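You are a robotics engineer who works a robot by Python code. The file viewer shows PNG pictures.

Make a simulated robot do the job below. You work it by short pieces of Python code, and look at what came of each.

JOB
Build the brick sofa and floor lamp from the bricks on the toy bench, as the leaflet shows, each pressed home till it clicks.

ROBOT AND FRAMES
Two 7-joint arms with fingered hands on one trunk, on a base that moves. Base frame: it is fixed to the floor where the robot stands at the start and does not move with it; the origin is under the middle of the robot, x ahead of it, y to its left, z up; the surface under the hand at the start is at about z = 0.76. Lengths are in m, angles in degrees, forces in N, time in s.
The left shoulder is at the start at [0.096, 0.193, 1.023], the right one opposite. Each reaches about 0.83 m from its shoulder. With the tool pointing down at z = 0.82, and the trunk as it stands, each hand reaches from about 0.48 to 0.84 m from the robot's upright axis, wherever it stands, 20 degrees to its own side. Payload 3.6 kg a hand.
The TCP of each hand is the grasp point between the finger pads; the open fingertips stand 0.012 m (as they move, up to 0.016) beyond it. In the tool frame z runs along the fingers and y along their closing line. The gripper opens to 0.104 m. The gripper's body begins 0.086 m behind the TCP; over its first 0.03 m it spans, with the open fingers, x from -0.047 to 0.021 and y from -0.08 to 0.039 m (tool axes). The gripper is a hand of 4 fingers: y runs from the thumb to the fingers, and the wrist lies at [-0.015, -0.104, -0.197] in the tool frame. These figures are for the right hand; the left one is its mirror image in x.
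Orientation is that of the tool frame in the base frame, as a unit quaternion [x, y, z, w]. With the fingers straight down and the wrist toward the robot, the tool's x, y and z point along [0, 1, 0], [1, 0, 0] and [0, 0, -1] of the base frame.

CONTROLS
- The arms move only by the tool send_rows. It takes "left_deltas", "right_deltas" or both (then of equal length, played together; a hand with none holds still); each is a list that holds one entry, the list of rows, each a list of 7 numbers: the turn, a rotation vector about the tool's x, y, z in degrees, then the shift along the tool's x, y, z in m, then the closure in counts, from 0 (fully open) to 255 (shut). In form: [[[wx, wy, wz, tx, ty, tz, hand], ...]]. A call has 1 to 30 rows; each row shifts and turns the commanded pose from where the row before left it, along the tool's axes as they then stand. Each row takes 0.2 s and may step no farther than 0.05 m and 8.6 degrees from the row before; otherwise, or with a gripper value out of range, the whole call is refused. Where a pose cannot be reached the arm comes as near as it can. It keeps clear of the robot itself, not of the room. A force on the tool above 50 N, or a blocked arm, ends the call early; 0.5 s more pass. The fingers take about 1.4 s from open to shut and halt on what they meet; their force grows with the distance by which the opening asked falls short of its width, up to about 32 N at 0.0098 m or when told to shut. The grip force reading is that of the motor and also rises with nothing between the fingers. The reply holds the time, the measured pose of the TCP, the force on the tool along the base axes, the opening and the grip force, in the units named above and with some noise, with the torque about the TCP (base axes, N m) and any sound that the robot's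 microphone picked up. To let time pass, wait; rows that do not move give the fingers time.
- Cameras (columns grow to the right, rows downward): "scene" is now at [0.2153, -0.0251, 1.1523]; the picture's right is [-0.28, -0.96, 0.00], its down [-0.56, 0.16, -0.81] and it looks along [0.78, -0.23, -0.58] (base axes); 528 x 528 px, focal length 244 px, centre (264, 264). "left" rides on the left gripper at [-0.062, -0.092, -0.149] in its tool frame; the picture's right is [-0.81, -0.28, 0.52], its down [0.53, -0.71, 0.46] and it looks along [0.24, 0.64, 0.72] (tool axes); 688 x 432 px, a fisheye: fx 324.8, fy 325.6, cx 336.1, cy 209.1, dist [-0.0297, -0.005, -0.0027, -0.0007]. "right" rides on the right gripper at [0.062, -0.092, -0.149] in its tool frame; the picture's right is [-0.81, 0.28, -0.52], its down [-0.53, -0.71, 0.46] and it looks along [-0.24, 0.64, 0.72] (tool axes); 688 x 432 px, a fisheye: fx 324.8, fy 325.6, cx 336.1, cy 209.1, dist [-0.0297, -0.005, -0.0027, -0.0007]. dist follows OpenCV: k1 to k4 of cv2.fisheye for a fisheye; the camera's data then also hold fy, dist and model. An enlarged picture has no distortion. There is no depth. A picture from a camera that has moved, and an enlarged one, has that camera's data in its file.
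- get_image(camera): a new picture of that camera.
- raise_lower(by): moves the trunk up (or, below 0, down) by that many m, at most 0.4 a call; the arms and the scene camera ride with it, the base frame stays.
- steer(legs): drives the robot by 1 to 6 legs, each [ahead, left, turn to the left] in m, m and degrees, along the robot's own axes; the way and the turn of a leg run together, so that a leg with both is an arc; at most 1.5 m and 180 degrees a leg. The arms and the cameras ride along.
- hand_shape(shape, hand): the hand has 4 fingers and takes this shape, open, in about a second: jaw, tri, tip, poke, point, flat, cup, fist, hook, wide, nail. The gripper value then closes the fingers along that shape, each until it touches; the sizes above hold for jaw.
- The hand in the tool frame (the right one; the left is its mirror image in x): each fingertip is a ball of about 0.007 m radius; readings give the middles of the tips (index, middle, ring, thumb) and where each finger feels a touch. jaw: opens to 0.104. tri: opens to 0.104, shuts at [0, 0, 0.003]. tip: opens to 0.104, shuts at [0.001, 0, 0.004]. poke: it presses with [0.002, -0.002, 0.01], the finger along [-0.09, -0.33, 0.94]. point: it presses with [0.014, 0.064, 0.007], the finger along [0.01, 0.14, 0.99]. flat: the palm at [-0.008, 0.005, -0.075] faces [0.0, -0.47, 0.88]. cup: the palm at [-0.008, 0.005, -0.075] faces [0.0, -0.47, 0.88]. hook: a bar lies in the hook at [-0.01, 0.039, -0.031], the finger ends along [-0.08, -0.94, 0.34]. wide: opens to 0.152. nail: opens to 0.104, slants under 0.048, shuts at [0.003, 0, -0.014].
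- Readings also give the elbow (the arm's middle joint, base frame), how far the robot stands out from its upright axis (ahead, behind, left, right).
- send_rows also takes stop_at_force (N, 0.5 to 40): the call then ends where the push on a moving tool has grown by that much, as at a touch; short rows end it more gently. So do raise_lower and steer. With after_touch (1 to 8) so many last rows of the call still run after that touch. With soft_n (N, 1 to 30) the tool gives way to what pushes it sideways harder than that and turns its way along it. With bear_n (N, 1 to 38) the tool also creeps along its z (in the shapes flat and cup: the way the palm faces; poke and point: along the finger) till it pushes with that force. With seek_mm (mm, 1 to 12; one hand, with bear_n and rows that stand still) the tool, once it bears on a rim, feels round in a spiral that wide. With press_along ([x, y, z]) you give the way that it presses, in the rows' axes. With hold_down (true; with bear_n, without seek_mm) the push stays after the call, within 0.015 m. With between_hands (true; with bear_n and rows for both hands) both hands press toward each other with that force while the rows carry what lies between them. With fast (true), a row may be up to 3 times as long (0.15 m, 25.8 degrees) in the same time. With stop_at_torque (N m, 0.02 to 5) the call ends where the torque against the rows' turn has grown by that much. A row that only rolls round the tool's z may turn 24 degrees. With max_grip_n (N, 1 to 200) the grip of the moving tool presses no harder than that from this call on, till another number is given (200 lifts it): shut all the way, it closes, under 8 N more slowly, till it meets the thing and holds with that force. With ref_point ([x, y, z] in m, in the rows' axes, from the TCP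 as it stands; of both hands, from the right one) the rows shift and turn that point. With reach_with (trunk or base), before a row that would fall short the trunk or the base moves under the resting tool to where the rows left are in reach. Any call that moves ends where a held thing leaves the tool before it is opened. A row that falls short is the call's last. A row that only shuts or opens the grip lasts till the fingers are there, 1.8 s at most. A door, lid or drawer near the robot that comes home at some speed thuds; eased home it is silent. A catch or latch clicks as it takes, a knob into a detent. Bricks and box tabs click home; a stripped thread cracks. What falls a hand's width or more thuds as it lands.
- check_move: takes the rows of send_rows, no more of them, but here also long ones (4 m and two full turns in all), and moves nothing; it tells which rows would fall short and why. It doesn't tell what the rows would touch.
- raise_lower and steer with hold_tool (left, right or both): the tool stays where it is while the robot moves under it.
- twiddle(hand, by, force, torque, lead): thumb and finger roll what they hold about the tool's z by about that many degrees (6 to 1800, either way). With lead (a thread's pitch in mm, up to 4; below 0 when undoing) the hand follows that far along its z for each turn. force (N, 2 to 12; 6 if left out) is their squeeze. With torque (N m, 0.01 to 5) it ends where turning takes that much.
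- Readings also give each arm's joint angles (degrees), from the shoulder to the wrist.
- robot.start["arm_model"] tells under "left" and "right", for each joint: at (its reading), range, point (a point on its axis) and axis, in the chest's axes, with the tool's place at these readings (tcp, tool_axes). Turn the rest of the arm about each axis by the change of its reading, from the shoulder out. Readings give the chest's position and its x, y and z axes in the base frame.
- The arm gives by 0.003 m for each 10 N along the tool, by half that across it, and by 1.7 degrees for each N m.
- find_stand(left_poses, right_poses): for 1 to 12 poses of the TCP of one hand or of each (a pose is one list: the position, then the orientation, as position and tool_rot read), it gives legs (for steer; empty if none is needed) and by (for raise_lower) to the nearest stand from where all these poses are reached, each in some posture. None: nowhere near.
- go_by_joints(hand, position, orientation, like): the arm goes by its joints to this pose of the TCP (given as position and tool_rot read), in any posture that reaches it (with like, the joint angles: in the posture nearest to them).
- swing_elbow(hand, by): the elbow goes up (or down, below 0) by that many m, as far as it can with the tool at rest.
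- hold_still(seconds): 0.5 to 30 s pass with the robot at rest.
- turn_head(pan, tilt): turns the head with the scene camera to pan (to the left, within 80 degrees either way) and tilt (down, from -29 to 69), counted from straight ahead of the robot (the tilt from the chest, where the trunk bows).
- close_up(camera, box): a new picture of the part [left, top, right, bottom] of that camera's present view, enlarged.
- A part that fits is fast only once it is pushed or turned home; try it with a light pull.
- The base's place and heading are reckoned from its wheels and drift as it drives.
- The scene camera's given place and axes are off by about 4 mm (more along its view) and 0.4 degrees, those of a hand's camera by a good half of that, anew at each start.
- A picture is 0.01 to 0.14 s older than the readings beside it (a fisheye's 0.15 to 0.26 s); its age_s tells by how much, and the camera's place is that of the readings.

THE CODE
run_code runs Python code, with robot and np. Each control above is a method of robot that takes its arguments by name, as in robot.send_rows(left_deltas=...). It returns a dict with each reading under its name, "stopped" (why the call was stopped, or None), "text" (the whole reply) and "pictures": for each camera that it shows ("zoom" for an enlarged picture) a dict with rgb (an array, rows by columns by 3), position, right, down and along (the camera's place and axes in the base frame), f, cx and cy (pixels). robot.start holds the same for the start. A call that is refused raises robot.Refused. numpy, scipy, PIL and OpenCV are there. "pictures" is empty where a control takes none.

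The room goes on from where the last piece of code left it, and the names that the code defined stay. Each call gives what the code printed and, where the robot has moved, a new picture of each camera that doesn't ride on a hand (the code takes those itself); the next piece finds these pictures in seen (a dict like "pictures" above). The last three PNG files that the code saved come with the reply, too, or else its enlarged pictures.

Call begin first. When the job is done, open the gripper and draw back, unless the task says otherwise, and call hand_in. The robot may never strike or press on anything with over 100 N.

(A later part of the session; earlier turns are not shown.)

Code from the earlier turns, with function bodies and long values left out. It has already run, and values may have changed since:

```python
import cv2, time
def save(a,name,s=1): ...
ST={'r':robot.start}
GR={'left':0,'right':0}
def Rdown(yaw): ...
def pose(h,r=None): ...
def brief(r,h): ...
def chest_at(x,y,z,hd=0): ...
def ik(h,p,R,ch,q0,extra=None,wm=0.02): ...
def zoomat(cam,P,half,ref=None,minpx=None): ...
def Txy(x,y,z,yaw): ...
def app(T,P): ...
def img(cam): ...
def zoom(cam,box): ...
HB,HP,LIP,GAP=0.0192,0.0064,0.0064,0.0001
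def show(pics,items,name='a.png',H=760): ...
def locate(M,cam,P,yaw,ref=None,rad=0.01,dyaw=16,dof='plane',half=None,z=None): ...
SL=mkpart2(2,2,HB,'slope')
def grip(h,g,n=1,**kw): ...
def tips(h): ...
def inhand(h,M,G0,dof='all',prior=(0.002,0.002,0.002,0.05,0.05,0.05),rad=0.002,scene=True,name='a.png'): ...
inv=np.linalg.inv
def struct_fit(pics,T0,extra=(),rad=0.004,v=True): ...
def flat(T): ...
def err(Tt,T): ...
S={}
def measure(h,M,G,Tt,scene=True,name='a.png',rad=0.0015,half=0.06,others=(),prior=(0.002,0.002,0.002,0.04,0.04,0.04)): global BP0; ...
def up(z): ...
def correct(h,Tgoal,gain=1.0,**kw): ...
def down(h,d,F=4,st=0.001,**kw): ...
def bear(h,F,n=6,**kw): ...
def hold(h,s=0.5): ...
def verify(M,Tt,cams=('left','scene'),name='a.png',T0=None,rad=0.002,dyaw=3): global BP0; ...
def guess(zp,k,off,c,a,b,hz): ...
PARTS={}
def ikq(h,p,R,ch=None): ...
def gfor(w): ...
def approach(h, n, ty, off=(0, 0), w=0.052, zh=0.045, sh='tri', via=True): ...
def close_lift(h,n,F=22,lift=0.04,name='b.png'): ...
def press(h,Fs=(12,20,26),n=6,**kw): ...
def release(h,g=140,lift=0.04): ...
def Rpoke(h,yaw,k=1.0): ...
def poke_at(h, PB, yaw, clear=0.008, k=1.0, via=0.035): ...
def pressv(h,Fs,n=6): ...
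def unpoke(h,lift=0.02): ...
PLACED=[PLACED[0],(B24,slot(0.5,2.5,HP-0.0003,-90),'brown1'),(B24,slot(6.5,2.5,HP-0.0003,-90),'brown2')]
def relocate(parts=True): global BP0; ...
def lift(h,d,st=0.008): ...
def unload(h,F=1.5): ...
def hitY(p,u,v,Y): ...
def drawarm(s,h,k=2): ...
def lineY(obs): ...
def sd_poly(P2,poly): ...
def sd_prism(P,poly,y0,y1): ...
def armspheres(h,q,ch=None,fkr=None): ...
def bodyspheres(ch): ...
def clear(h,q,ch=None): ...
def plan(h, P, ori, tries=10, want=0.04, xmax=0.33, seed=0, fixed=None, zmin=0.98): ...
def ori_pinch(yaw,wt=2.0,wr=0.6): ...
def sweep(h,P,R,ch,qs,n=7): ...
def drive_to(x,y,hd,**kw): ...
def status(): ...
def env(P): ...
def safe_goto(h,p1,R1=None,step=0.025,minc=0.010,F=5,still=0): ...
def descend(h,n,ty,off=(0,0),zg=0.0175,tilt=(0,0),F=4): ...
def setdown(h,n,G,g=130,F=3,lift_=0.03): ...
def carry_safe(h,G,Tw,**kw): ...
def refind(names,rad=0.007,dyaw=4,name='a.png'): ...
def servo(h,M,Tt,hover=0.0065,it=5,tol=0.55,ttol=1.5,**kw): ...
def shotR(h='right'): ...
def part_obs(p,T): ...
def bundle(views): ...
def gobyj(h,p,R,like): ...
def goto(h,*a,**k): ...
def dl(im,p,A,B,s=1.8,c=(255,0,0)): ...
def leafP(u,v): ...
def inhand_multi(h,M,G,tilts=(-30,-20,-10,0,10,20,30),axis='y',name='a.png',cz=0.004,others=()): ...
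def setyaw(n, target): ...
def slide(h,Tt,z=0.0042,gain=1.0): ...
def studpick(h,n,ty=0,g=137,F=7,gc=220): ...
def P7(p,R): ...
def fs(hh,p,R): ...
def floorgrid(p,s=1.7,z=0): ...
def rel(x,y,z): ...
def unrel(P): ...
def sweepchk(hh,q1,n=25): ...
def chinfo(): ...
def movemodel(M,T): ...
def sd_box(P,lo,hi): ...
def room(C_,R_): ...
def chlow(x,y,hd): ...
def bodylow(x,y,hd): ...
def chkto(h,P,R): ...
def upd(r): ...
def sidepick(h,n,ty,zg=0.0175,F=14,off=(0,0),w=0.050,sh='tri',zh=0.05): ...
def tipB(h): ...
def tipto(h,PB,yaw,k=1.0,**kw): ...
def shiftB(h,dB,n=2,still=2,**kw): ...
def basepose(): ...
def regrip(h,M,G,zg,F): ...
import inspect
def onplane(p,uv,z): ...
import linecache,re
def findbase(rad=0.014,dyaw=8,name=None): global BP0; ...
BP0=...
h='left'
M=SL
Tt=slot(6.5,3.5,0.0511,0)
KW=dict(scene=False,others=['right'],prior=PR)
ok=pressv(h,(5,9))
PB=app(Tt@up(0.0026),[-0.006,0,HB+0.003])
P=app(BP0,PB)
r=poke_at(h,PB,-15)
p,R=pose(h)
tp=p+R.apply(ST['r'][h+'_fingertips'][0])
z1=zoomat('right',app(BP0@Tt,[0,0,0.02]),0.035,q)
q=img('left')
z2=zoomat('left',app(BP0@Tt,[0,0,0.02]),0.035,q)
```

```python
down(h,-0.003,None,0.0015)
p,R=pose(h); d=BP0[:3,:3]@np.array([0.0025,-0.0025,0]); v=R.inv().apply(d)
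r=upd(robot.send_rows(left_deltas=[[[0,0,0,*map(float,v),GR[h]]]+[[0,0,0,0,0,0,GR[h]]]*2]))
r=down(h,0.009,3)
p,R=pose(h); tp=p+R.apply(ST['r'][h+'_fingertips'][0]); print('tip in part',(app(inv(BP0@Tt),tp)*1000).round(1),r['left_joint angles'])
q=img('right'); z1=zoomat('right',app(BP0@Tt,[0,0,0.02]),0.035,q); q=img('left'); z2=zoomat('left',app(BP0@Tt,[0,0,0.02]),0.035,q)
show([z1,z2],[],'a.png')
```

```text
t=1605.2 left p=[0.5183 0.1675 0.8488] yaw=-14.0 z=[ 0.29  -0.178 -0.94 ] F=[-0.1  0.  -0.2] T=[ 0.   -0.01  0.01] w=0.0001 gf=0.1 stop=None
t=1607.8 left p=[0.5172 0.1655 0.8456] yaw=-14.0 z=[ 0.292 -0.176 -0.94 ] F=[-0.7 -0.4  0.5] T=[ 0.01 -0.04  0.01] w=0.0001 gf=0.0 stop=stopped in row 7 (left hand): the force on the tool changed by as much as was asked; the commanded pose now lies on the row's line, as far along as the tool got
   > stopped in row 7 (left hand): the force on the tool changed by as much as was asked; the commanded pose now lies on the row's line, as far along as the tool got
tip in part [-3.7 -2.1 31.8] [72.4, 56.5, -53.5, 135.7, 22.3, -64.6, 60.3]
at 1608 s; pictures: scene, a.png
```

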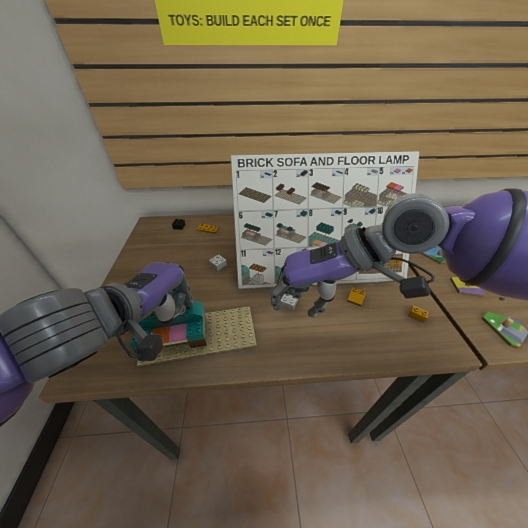

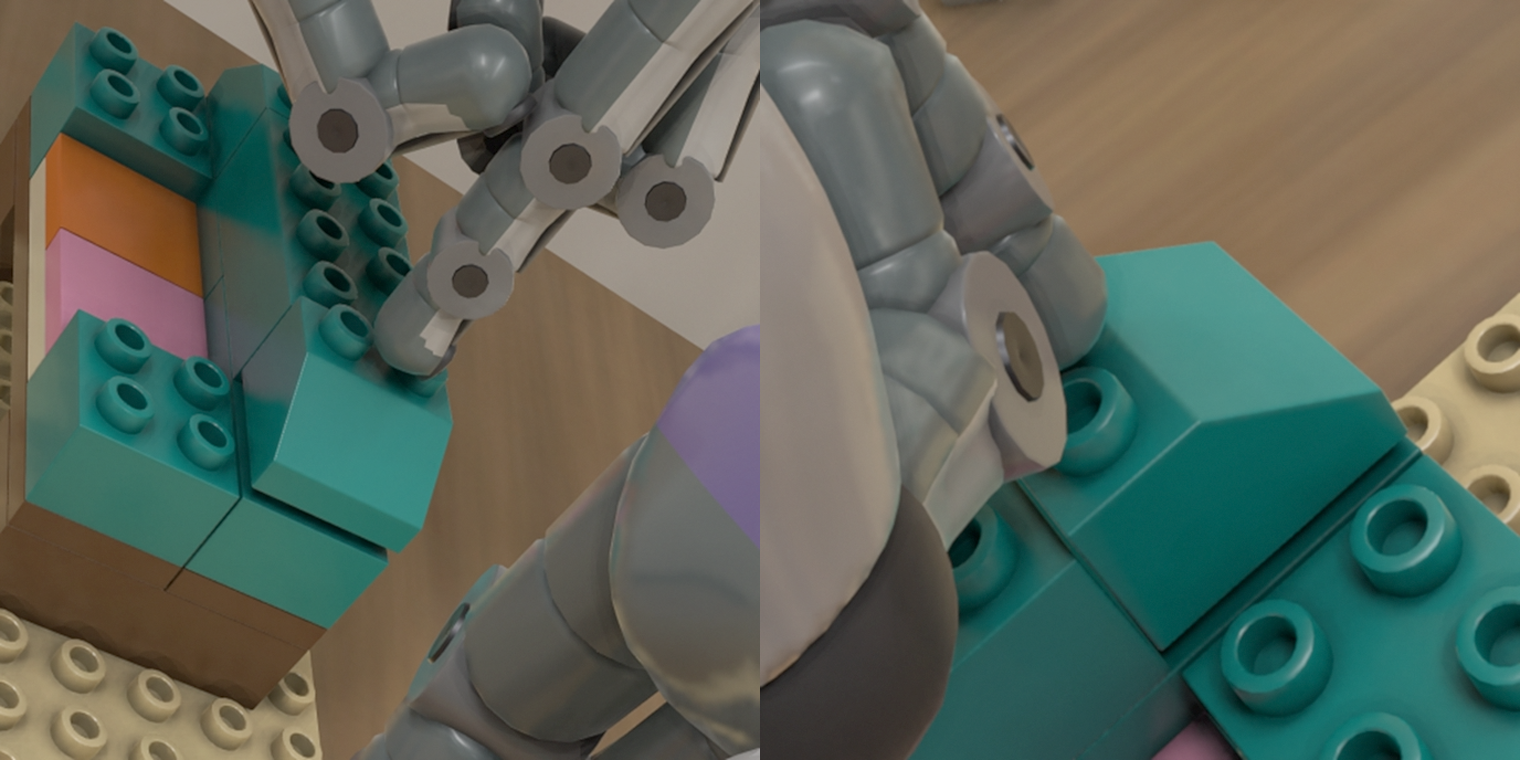

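```python
ok=pressv(h,(6,11,15)); print(ok, (app(inv(Tt),tipB(h))*1000).round(1))
def look2(cam,Tt,M=SL):
    global BP0
    q=img(cam); z1=zoomat(cam,app(BP0@Tt,[0,0,0.015]),0.035,q); z2=zoomat(cam,app(BP0,[0,0,0.02]),0.12,q)
    Tb=struct_fit([z1,z2],BP0,[(M,Tt)])
    if Tb is not None: BP0=flat(Tb)
    show([z1,z2],[],'a.png')
look2('right',Tt)
```

```text
t=1609.5 left p=[0.5176 0.1656 0.8451] yaw=-14.0 z=[ 0.297 -0.176 -0.939] F=[1.4 0.9 6.3] T=[ 0.01 -0.04 -0.02] w=0.0001 gf=0.0 stop=None
t=1611.2 left p=[0.5188 0.1673 0.8435] yaw=-14.1 z=[ 0.3   -0.178 -0.937] F=[2.2 2.8 9.4] T=[-0.01 -0.09  0.01] w=0.0001 gf=0.1 stop=None
t=1612.6 left p=[0.519  0.1643 0.8402] yaw=-14.3 z=[ 0.299 -0.176 -0.938] F=[ 3.9 -1.5 13.4] T=[-0.06  0.06 -0.02] w=0.0001 gf=0.0 stop=None
False [-4.7 -6.7 27.5]
   struct[right] studs 51/56 med 0.06 xyz=[0.5016 0.1587 0.7605] rpy=[  0.1  -0.1 -83.8]
at 1613 s; pictures: scene, a.png
```

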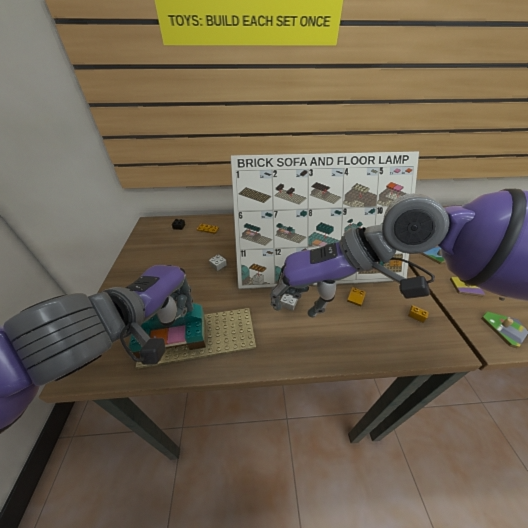

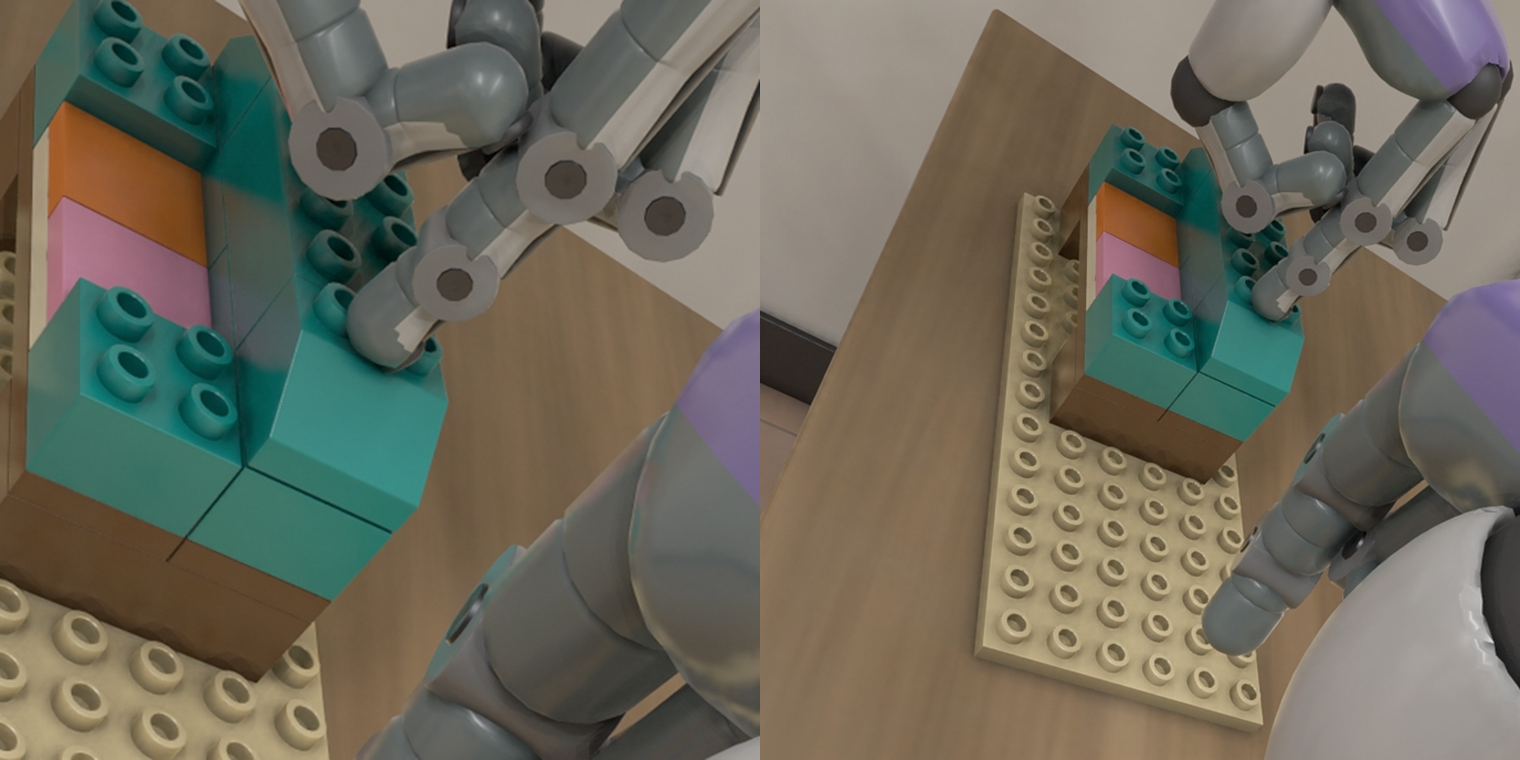

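```python
ok=pressv(h,(18,22,26)); print(ok, (app(inv(Tt),tipB(h))*1000).round(1))
look2('right',Tt)
```

```text
t=1614.3 left p=[0.5183 0.1648 0.839 ] yaw=-14.2 z=[ 0.304 -0.177 -0.936] F=[ 4.4 -1.5 17.1] T=[-0.03  0.08  0.02] w=0.0001 gf=0.0 stop=None
   > heard: click
True [-2.6 -6.7 26.4]
   struct[right] studs 56/56 med 0.05 xyz=[0.5004 0.1589 0.7606] rpy=[  0.1  -0.  -83.8]
at 1614 s; pictures: scene, a.png
```

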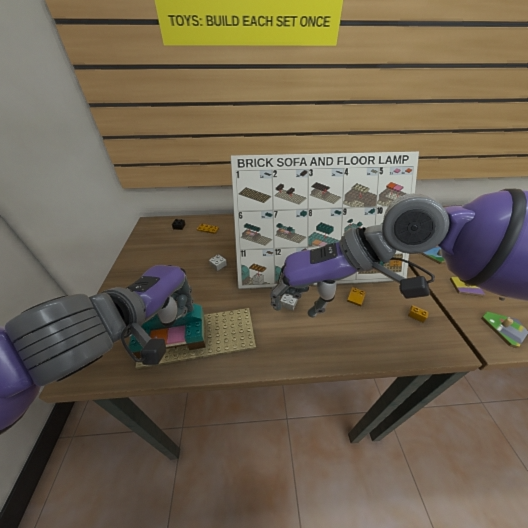

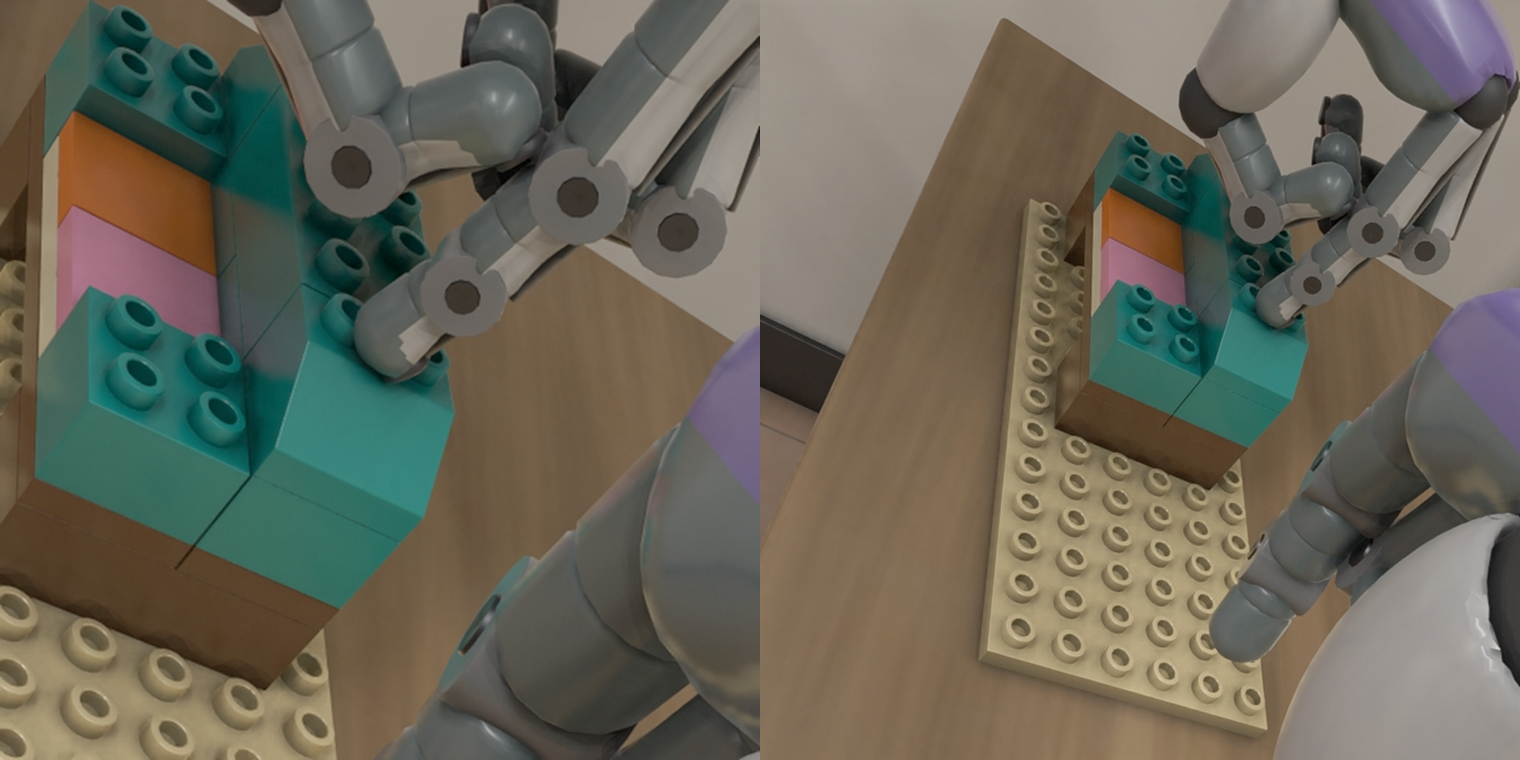

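```python
unpoke(h,0.03)
ok=safe_goto('left',[0.55,0.33,0.89],Rdown(-50),step=0.04)
findbase()
V=verify(SL,Tt,cams=('right','scene'),name='b.png')
PLACED.append((SL,Tt,'tslope1')); PARTS.pop('tslope1')
ok=safe_goto('right',[0.44,-0.26,0.90],Rdown(40),step=0.05)
z=zoom('scene',[232,215,422,295]); z2=zoom('scene',[236,245,326,292]); z3=zoom('scene',[326,245,416,292]); z4=zoom('scene',[350,208,420,250])
print(z['rgb'].shape,z2['rgb'].shape)
save(np.vstack([cv2.resize(x['rgb'],(1100,int(1100*x['rgb'].shape[0]/x['rgb'].shape[1])),interpolation=cv2.INTER_CUBIC) for x in (z2,z3)]),'a.png')
save(z4['rgb'],'c.png',1.6)
```

```text
t=1615.6 left p=[0.5173 0.1644 0.8394] yaw=-14.4 z=[ 0.291 -0.172 -0.941] F=[ 0.5 -0.6  2.1] T=[-0.01  0.02  0.02] w=0.0001 gf=0.1 stop=None
t=1616.7 left p=[0.5175 0.1657 0.8444] yaw=-14.4 z=[ 0.291 -0.172 -0.941] F=[-0.8 -1.1 -0.4] T=[ 0.   -0.01  0.02] w=0.0001 gf=0.1 stop=None
t=1617.7 left p=[0.517  0.1664 0.8685] yaw=-14.4 z=[ 0.291 -0.172 -0.941] F=[-0.1 -0.4 -0.3] T=[-0.02  0.01  0.  ] w=0.0001 gf=0.0 stop=None
t=1627.0 left p=[0.5502 0.3293 0.8914] yaw=-50.1 z=[ 0.004 -0.002 -1.   ] F=[-0.7 -0.3 -0.9] T=[ 0.01 -0.   -0.02] w=0.0001 gf=0.1 stop=None
   worst (0.149, 'fing', 'table') q [91.2, 67.6, -49.2, 100.4, 94.7, -68.0, -24.0]
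   struct[scene] studs 61/61 med 0.05 xyz=[0.4942 0.1602 0.7597] rpy=[  0.   0. -84.]
   base moved xyz=[-0.002 -0.006  0.   ] rpy=[ 0.   0.  -0.2]  now xyz=[0.4942 0.1602 0.7597] rpy=[  0.   0. -84.]
   struct[right] studs 61/61 med 0.07 xyz=[0.4956 0.1616 0.761 ] rpy=[  0.1  -0.1 -83.8]
   struct[scene] studs 88/88 med 0.04 xyz=[0.4941 0.1602 0.7599] rpy=[  0.   0. -84.]
  fit inl/edges/studs [(166, 229, 2), (137, 229, 2)]
   VERIFY [-0.27 -0.12 -0.06 -0.29 -0.52  0.35]
t=1639.4 right p=[ 0.4398 -0.2612  0.8995] yaw=40.1 z=[-0.002  0.002 -1.   ] F=[0.4 0.1 0.3] T=[-0.01 -0.   -0.01] w=0.047 gf=0.0 stop=None
   worst (0.138, 'fing', 'table') q [109.7, 95.5, -74.7, 124.1, 100.5, -54.5, -13.9]
(528, 528, 3) (528, 528, 3)
at 1639 s; pictures: scene, b.png, c.png
```

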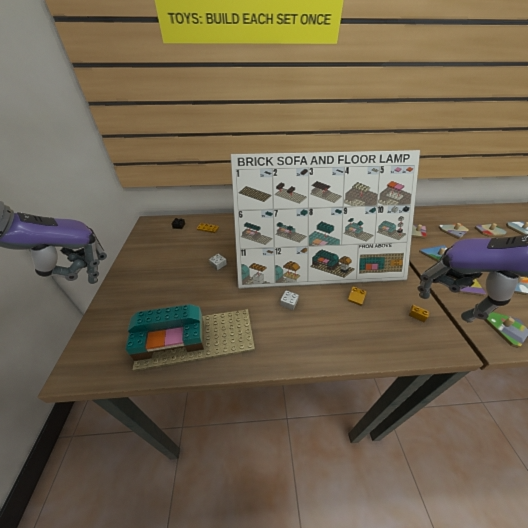

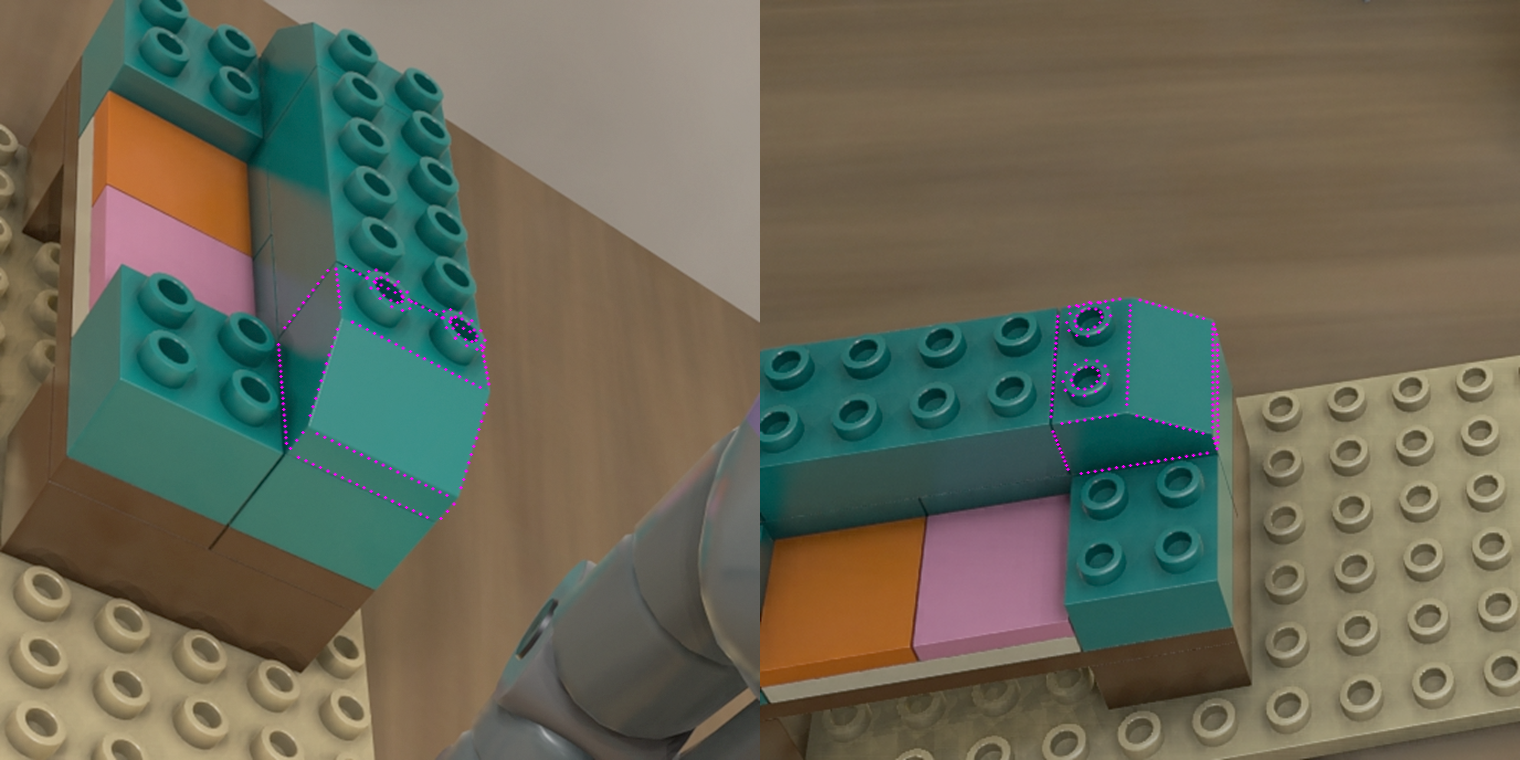

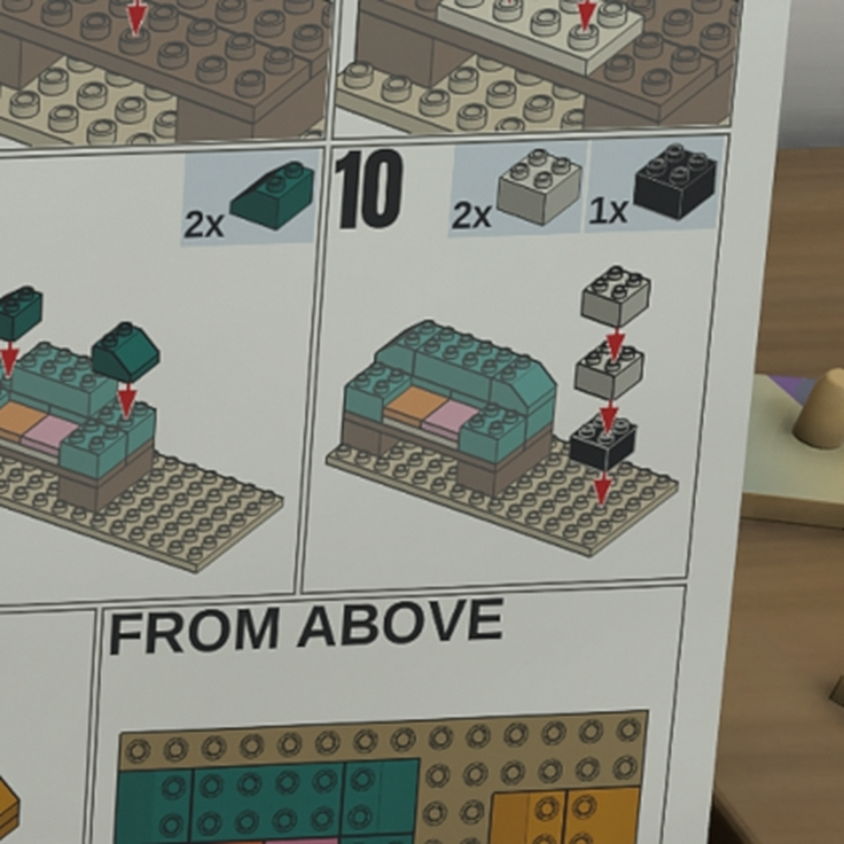

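```python
za=zoom('scene',[238,232,308,302]); zb=zoom('scene',[305,235,362,292]); zc=zoom('scene',[355,235,412,292])
save(za['rgb'],'a.png',1.7); save(zb['rgb'],'b.png',1.7); save(zc['rgb'],'c.png',1.7)
```

```text
at 1639 s; pictures: a.png, b.png, c.png
```

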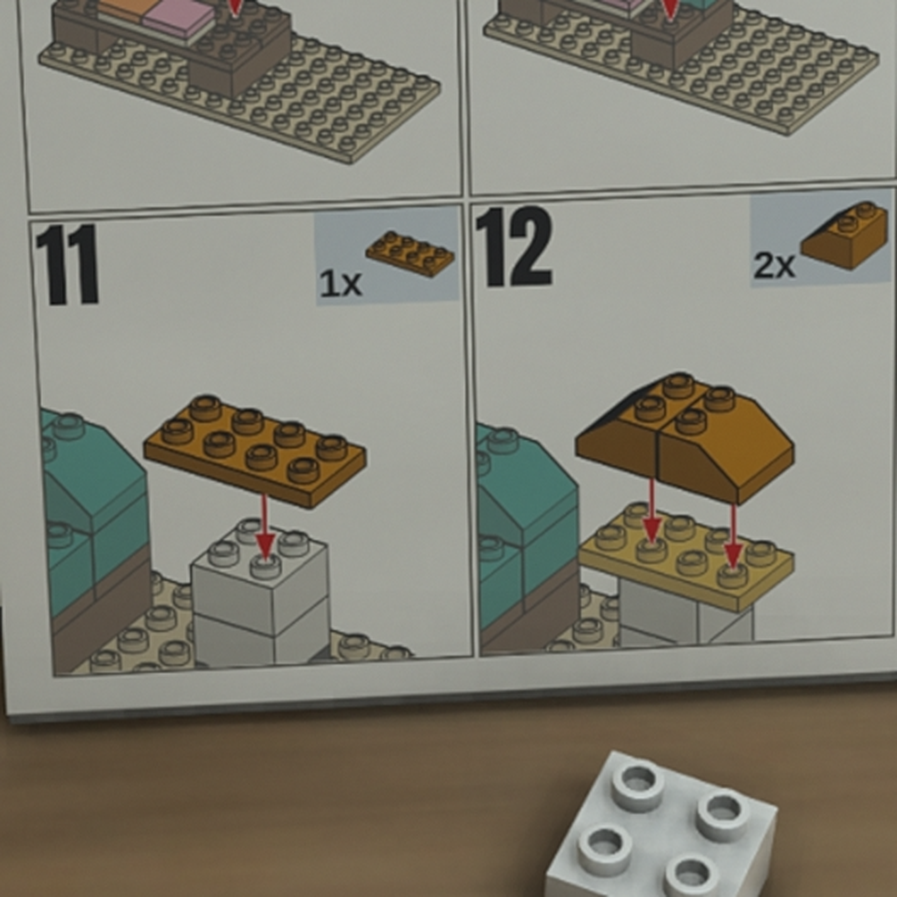

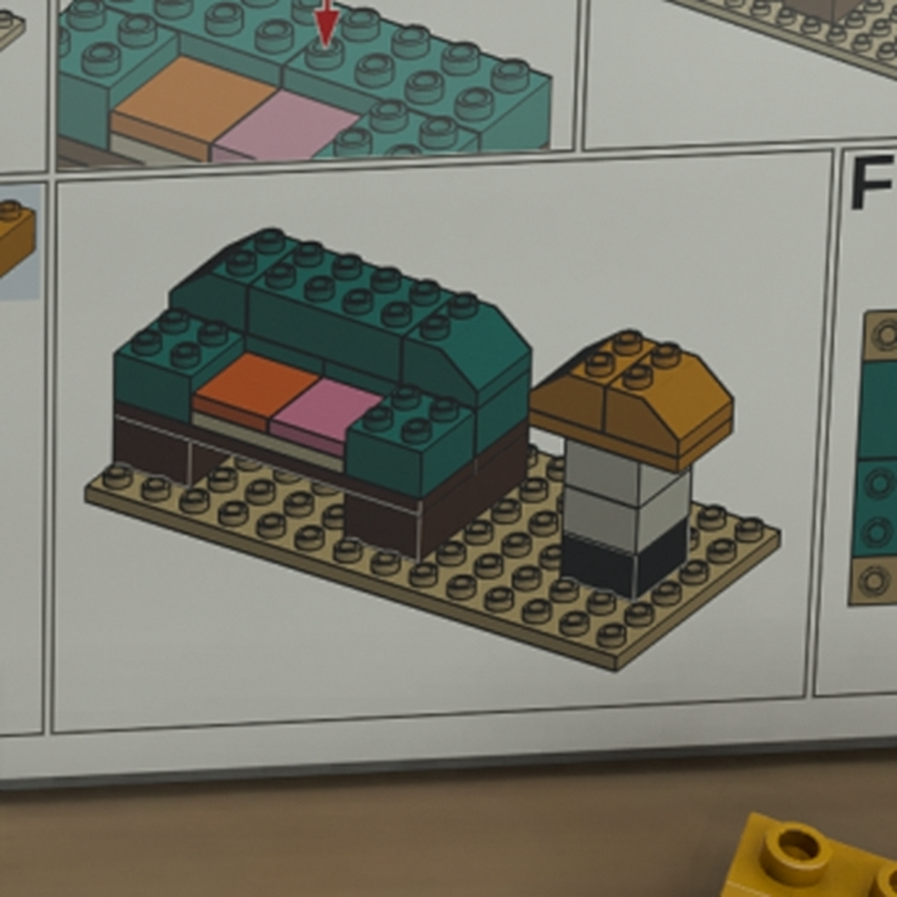

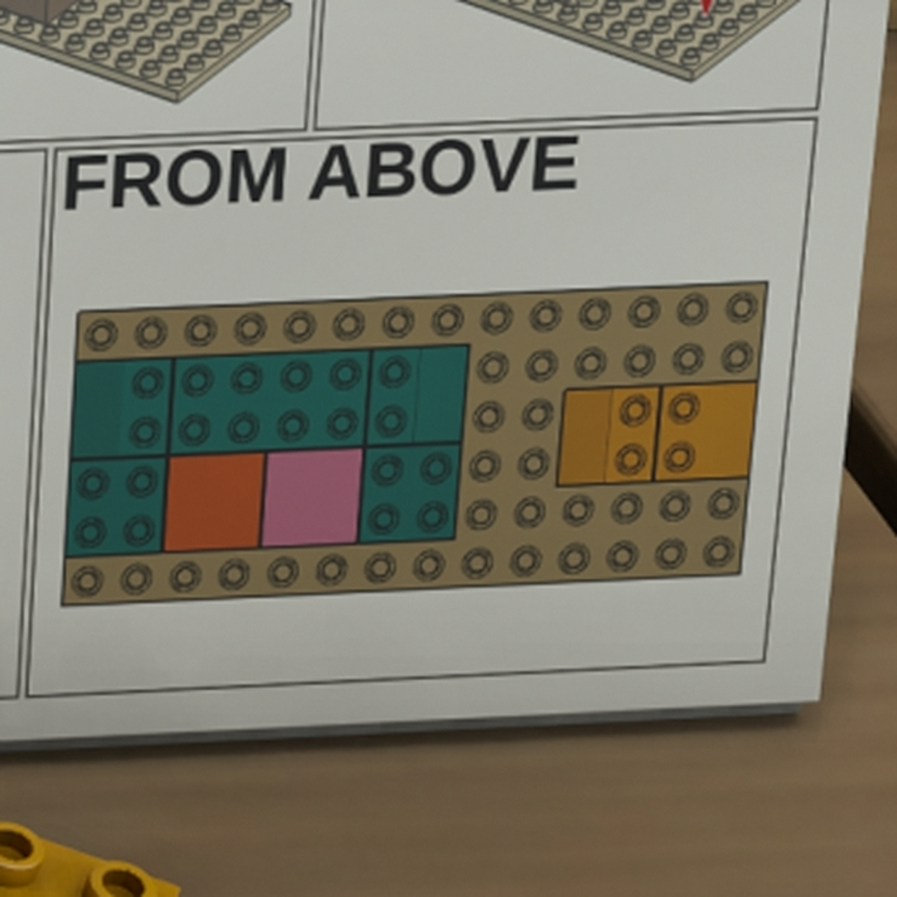

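```python
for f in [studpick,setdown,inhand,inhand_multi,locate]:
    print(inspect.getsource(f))
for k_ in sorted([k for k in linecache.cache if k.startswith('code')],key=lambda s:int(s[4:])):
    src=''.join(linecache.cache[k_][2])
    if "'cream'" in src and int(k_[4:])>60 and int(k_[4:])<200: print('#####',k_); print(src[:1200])
refind(['black','amberP','white2','white1','amber2'])
```

```text
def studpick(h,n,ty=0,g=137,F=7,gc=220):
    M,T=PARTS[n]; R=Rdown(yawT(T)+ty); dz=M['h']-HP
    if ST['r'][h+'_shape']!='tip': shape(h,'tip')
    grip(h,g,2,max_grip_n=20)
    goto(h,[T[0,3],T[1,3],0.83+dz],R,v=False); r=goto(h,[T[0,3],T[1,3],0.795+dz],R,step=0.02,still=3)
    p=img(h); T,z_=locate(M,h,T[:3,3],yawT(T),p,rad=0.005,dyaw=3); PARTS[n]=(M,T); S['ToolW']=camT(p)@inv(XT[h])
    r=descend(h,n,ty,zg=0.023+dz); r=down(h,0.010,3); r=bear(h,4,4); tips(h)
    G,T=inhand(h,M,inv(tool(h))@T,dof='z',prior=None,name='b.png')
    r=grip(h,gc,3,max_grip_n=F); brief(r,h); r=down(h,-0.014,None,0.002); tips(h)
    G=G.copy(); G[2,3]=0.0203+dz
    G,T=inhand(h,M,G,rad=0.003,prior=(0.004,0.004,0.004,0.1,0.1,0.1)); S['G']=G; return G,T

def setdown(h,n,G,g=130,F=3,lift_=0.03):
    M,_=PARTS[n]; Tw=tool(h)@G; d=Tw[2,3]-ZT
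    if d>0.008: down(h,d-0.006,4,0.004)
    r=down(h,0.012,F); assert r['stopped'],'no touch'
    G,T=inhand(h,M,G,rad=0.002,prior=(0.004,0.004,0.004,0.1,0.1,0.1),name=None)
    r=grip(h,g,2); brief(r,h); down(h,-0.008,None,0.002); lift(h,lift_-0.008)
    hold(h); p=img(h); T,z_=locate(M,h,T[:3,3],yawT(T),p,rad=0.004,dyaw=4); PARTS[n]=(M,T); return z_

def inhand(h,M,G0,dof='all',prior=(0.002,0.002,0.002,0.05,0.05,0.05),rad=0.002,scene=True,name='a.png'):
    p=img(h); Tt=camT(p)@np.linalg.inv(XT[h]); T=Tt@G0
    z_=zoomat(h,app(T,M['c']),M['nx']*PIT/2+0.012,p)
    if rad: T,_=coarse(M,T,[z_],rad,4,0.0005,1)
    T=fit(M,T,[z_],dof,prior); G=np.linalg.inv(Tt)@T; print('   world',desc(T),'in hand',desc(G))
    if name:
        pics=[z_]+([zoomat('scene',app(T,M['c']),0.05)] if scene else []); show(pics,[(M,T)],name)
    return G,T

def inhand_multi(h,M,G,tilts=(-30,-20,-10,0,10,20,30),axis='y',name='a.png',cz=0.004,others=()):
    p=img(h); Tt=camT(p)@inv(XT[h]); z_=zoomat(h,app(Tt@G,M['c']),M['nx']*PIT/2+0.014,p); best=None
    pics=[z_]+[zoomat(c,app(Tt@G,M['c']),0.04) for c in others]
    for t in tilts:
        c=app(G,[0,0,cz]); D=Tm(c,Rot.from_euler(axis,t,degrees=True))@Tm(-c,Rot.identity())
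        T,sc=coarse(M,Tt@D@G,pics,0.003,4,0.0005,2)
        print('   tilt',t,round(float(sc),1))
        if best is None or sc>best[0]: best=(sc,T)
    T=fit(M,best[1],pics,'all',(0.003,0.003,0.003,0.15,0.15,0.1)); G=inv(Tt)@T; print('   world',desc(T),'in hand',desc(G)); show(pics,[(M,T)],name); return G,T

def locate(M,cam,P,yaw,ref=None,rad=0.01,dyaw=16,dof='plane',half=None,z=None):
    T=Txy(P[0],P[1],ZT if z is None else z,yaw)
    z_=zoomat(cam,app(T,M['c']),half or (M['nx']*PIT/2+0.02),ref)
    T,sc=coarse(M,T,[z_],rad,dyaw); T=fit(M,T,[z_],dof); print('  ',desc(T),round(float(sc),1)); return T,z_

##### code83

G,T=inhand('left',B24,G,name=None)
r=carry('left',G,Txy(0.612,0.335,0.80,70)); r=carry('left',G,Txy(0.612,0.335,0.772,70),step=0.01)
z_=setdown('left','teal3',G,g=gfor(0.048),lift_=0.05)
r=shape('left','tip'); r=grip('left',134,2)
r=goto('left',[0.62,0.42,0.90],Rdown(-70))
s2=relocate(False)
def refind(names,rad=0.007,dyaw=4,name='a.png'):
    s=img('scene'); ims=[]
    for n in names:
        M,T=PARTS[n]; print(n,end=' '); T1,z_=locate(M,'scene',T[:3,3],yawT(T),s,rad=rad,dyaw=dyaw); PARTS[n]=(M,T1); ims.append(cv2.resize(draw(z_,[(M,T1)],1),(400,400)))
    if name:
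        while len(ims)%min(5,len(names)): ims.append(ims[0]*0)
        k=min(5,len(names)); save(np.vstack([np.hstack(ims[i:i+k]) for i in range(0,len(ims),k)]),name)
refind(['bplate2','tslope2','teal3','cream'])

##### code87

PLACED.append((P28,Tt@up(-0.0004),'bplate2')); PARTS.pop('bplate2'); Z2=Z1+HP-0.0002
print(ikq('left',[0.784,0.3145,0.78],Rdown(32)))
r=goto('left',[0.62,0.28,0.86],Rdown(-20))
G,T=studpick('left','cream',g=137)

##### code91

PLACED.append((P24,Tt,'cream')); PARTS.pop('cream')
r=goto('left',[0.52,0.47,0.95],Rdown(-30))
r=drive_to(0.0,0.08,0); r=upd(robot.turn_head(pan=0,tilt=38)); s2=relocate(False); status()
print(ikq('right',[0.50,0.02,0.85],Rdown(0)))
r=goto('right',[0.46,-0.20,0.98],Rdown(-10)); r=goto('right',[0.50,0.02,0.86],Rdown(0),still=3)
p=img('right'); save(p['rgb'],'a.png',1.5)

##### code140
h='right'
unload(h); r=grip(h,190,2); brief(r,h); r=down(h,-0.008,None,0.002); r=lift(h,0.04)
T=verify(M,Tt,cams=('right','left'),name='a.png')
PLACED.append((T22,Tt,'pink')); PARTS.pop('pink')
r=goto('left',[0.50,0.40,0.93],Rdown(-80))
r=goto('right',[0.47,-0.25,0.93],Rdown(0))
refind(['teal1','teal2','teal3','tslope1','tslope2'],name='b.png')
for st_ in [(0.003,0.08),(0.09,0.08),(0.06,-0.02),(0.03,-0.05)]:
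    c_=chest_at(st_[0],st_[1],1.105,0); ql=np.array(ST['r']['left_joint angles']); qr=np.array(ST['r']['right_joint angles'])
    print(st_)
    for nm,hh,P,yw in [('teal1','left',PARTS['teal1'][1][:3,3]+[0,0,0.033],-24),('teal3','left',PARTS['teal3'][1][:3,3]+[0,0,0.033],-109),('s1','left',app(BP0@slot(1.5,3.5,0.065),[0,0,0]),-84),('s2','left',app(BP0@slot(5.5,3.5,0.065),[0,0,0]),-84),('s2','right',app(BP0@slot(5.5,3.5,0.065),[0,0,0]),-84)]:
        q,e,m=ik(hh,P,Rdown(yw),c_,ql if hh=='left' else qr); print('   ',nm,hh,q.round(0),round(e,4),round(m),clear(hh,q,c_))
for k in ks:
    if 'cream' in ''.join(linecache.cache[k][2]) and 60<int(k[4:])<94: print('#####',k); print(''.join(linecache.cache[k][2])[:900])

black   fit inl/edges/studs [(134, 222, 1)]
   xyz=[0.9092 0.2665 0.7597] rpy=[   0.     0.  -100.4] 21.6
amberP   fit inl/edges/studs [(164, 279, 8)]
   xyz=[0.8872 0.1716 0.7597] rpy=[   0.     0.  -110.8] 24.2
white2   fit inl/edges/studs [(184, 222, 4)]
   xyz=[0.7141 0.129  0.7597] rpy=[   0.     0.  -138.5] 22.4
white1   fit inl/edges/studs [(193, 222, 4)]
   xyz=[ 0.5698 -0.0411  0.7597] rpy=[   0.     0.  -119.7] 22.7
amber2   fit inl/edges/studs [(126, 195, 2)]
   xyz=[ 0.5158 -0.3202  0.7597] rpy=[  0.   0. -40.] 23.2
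at 1639 s; pictures: a.png
```

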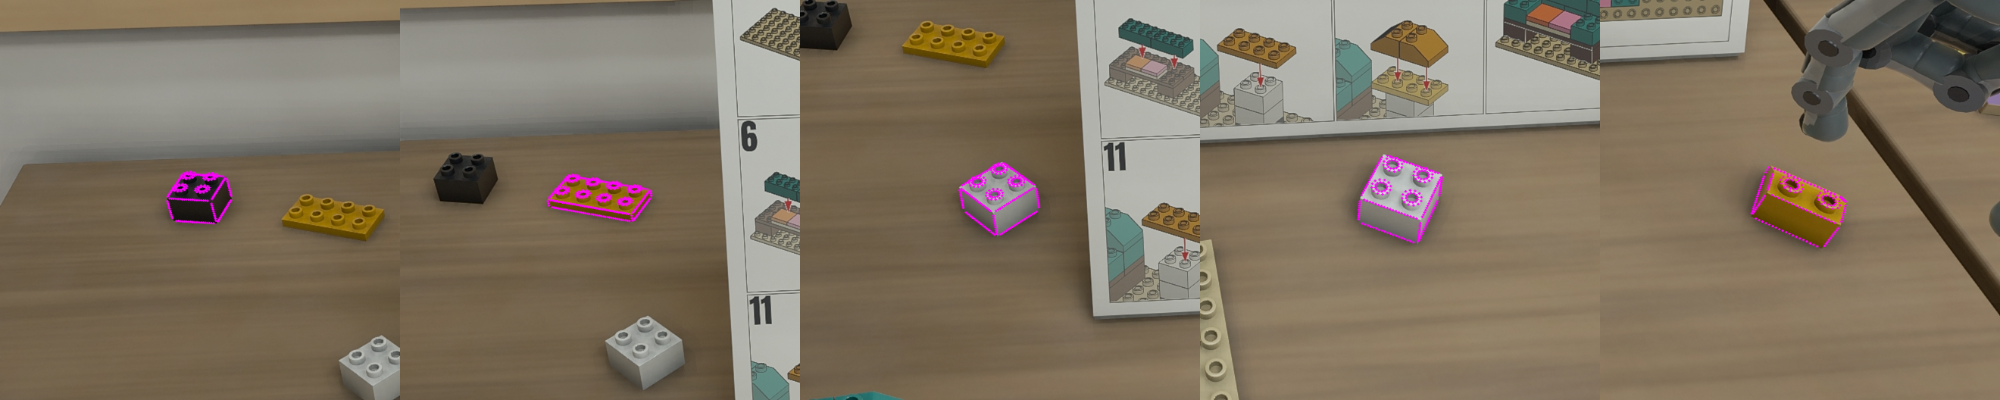

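```python
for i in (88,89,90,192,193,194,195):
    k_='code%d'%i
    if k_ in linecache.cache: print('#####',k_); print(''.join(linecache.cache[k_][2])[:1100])
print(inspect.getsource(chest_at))
ql=np.array(ST['r']['left_joint angles'])
for st_ in [(0.15,0.05),(0.2,0.05),(0.25,0.05),(0.2,0.0),(0.25,0.0)]:
    c_=chest_at(st_[0],st_[1],1.10,0); print(st_)
    for nm,P,yw in [('black',[0.909,0.2665,0.777],-10),('black',[0.909,0.2665,0.777],-100),('amberP',[0.887,0.1716,0.777],-111),('amberP',[0.887,0.1716,0.777],-21),('white2',[0.714,0.129,0.777],-48),('stage',[0.66,0.31,0.777],-84),('seat',[0.503,0.08,0.79],-84)]:
        q,e,m=ik('left',np.array(P),Rdown(yw),c_,ql); print('   ',nm,yw,q.round(0),round(e,4),round(m),clear('left',q,c_))
```

```text
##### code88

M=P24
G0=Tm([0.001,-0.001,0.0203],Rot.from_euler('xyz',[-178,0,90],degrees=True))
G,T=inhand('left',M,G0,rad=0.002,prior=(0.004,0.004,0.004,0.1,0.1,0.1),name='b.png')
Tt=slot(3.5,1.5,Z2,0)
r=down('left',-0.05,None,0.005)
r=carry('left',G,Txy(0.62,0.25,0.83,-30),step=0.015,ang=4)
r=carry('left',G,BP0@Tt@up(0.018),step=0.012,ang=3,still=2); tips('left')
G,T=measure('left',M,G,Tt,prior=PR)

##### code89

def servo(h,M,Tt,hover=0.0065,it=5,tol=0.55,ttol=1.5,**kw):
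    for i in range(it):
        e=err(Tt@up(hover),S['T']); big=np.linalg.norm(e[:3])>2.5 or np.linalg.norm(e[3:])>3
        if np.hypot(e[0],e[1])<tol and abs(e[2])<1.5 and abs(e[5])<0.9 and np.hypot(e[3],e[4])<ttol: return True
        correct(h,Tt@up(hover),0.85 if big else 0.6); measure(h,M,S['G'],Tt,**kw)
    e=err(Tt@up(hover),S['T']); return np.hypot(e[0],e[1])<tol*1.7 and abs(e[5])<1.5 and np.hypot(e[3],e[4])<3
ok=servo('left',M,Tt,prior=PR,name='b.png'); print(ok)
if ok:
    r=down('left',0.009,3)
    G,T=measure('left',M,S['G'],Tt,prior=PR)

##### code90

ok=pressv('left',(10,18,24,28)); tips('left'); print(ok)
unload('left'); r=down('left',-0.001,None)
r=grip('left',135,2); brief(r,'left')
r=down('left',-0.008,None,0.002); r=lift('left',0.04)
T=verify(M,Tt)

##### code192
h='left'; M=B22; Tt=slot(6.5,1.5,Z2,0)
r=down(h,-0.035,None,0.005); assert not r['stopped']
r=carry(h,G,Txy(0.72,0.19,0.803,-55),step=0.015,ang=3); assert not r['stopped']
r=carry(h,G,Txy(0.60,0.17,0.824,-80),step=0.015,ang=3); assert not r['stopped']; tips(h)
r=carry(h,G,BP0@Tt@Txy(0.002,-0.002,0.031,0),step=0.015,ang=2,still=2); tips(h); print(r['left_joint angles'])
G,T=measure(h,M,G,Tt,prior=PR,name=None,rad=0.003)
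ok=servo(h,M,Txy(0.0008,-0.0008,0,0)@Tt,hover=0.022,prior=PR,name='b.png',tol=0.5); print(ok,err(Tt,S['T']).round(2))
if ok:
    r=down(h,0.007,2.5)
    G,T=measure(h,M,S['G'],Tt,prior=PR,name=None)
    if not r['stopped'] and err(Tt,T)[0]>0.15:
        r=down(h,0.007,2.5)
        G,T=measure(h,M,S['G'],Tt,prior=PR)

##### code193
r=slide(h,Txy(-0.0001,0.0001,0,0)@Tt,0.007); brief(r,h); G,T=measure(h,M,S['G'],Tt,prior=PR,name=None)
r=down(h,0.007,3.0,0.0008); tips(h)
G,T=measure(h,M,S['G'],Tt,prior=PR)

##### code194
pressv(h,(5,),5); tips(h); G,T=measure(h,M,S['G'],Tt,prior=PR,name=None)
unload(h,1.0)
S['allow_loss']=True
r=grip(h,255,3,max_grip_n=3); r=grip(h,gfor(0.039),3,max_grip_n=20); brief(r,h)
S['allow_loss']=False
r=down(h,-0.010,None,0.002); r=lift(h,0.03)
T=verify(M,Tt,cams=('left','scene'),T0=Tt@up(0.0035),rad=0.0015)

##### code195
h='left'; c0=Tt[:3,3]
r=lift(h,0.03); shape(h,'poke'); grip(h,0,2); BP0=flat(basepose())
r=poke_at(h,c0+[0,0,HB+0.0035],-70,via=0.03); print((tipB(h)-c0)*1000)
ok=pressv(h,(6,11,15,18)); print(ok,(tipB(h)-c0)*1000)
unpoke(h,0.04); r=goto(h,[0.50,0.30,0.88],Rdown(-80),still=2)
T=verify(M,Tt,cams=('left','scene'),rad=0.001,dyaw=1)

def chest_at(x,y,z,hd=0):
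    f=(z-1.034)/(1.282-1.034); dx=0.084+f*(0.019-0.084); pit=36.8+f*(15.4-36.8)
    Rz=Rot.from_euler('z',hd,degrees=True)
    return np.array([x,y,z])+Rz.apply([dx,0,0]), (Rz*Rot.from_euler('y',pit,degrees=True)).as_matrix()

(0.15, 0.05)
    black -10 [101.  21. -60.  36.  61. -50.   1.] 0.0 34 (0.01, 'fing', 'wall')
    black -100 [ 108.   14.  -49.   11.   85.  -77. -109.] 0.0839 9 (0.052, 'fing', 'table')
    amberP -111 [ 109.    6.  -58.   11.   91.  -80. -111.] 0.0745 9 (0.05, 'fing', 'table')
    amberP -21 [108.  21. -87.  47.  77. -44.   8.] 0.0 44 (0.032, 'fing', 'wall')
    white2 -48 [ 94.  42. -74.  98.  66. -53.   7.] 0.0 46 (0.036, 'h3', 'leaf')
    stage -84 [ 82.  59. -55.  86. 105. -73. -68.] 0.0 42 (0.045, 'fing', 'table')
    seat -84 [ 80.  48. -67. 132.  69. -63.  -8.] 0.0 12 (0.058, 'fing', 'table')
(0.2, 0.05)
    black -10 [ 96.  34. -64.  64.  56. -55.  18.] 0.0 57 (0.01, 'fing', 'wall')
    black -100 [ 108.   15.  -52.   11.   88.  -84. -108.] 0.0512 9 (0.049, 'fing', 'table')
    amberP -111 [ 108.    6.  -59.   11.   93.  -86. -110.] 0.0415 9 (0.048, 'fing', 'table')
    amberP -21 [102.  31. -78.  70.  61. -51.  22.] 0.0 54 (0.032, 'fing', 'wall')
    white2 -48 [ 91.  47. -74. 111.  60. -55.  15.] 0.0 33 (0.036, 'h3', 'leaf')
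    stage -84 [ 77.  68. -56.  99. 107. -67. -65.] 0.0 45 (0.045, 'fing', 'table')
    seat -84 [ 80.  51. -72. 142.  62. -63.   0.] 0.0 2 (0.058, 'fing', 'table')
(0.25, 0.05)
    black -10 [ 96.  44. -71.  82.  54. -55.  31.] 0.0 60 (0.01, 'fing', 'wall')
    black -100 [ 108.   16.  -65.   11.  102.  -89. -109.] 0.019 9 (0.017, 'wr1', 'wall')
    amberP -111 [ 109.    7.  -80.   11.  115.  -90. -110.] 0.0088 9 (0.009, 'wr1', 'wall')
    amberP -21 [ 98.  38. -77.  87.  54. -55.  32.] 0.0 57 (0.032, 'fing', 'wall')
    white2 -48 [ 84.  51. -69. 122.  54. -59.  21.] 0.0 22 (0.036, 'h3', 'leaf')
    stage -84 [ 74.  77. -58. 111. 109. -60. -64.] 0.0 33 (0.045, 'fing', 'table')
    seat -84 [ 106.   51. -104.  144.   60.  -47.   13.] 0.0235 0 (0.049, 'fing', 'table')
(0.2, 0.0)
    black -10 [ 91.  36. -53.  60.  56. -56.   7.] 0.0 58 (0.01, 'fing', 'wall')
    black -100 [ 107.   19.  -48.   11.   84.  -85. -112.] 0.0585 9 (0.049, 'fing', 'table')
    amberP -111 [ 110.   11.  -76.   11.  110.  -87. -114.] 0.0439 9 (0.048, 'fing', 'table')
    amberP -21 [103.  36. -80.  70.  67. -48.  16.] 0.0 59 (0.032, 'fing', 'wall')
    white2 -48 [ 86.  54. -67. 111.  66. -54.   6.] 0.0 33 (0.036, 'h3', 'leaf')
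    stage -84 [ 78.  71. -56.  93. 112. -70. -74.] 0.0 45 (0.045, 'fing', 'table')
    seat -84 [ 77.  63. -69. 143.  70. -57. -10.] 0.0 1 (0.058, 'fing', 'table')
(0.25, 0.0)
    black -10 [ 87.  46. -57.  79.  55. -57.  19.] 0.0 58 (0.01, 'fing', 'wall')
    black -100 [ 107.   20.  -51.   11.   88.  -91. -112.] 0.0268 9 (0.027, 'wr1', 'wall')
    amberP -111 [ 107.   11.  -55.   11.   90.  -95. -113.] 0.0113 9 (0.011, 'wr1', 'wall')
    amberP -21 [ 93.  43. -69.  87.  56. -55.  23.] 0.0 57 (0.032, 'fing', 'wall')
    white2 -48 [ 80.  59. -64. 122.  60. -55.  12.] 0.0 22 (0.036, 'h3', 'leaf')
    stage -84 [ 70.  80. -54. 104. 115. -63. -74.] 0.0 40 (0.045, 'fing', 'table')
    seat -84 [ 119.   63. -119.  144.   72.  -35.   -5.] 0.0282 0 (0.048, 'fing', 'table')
at 1639 s; pictures: none, as the robot has not moved
```

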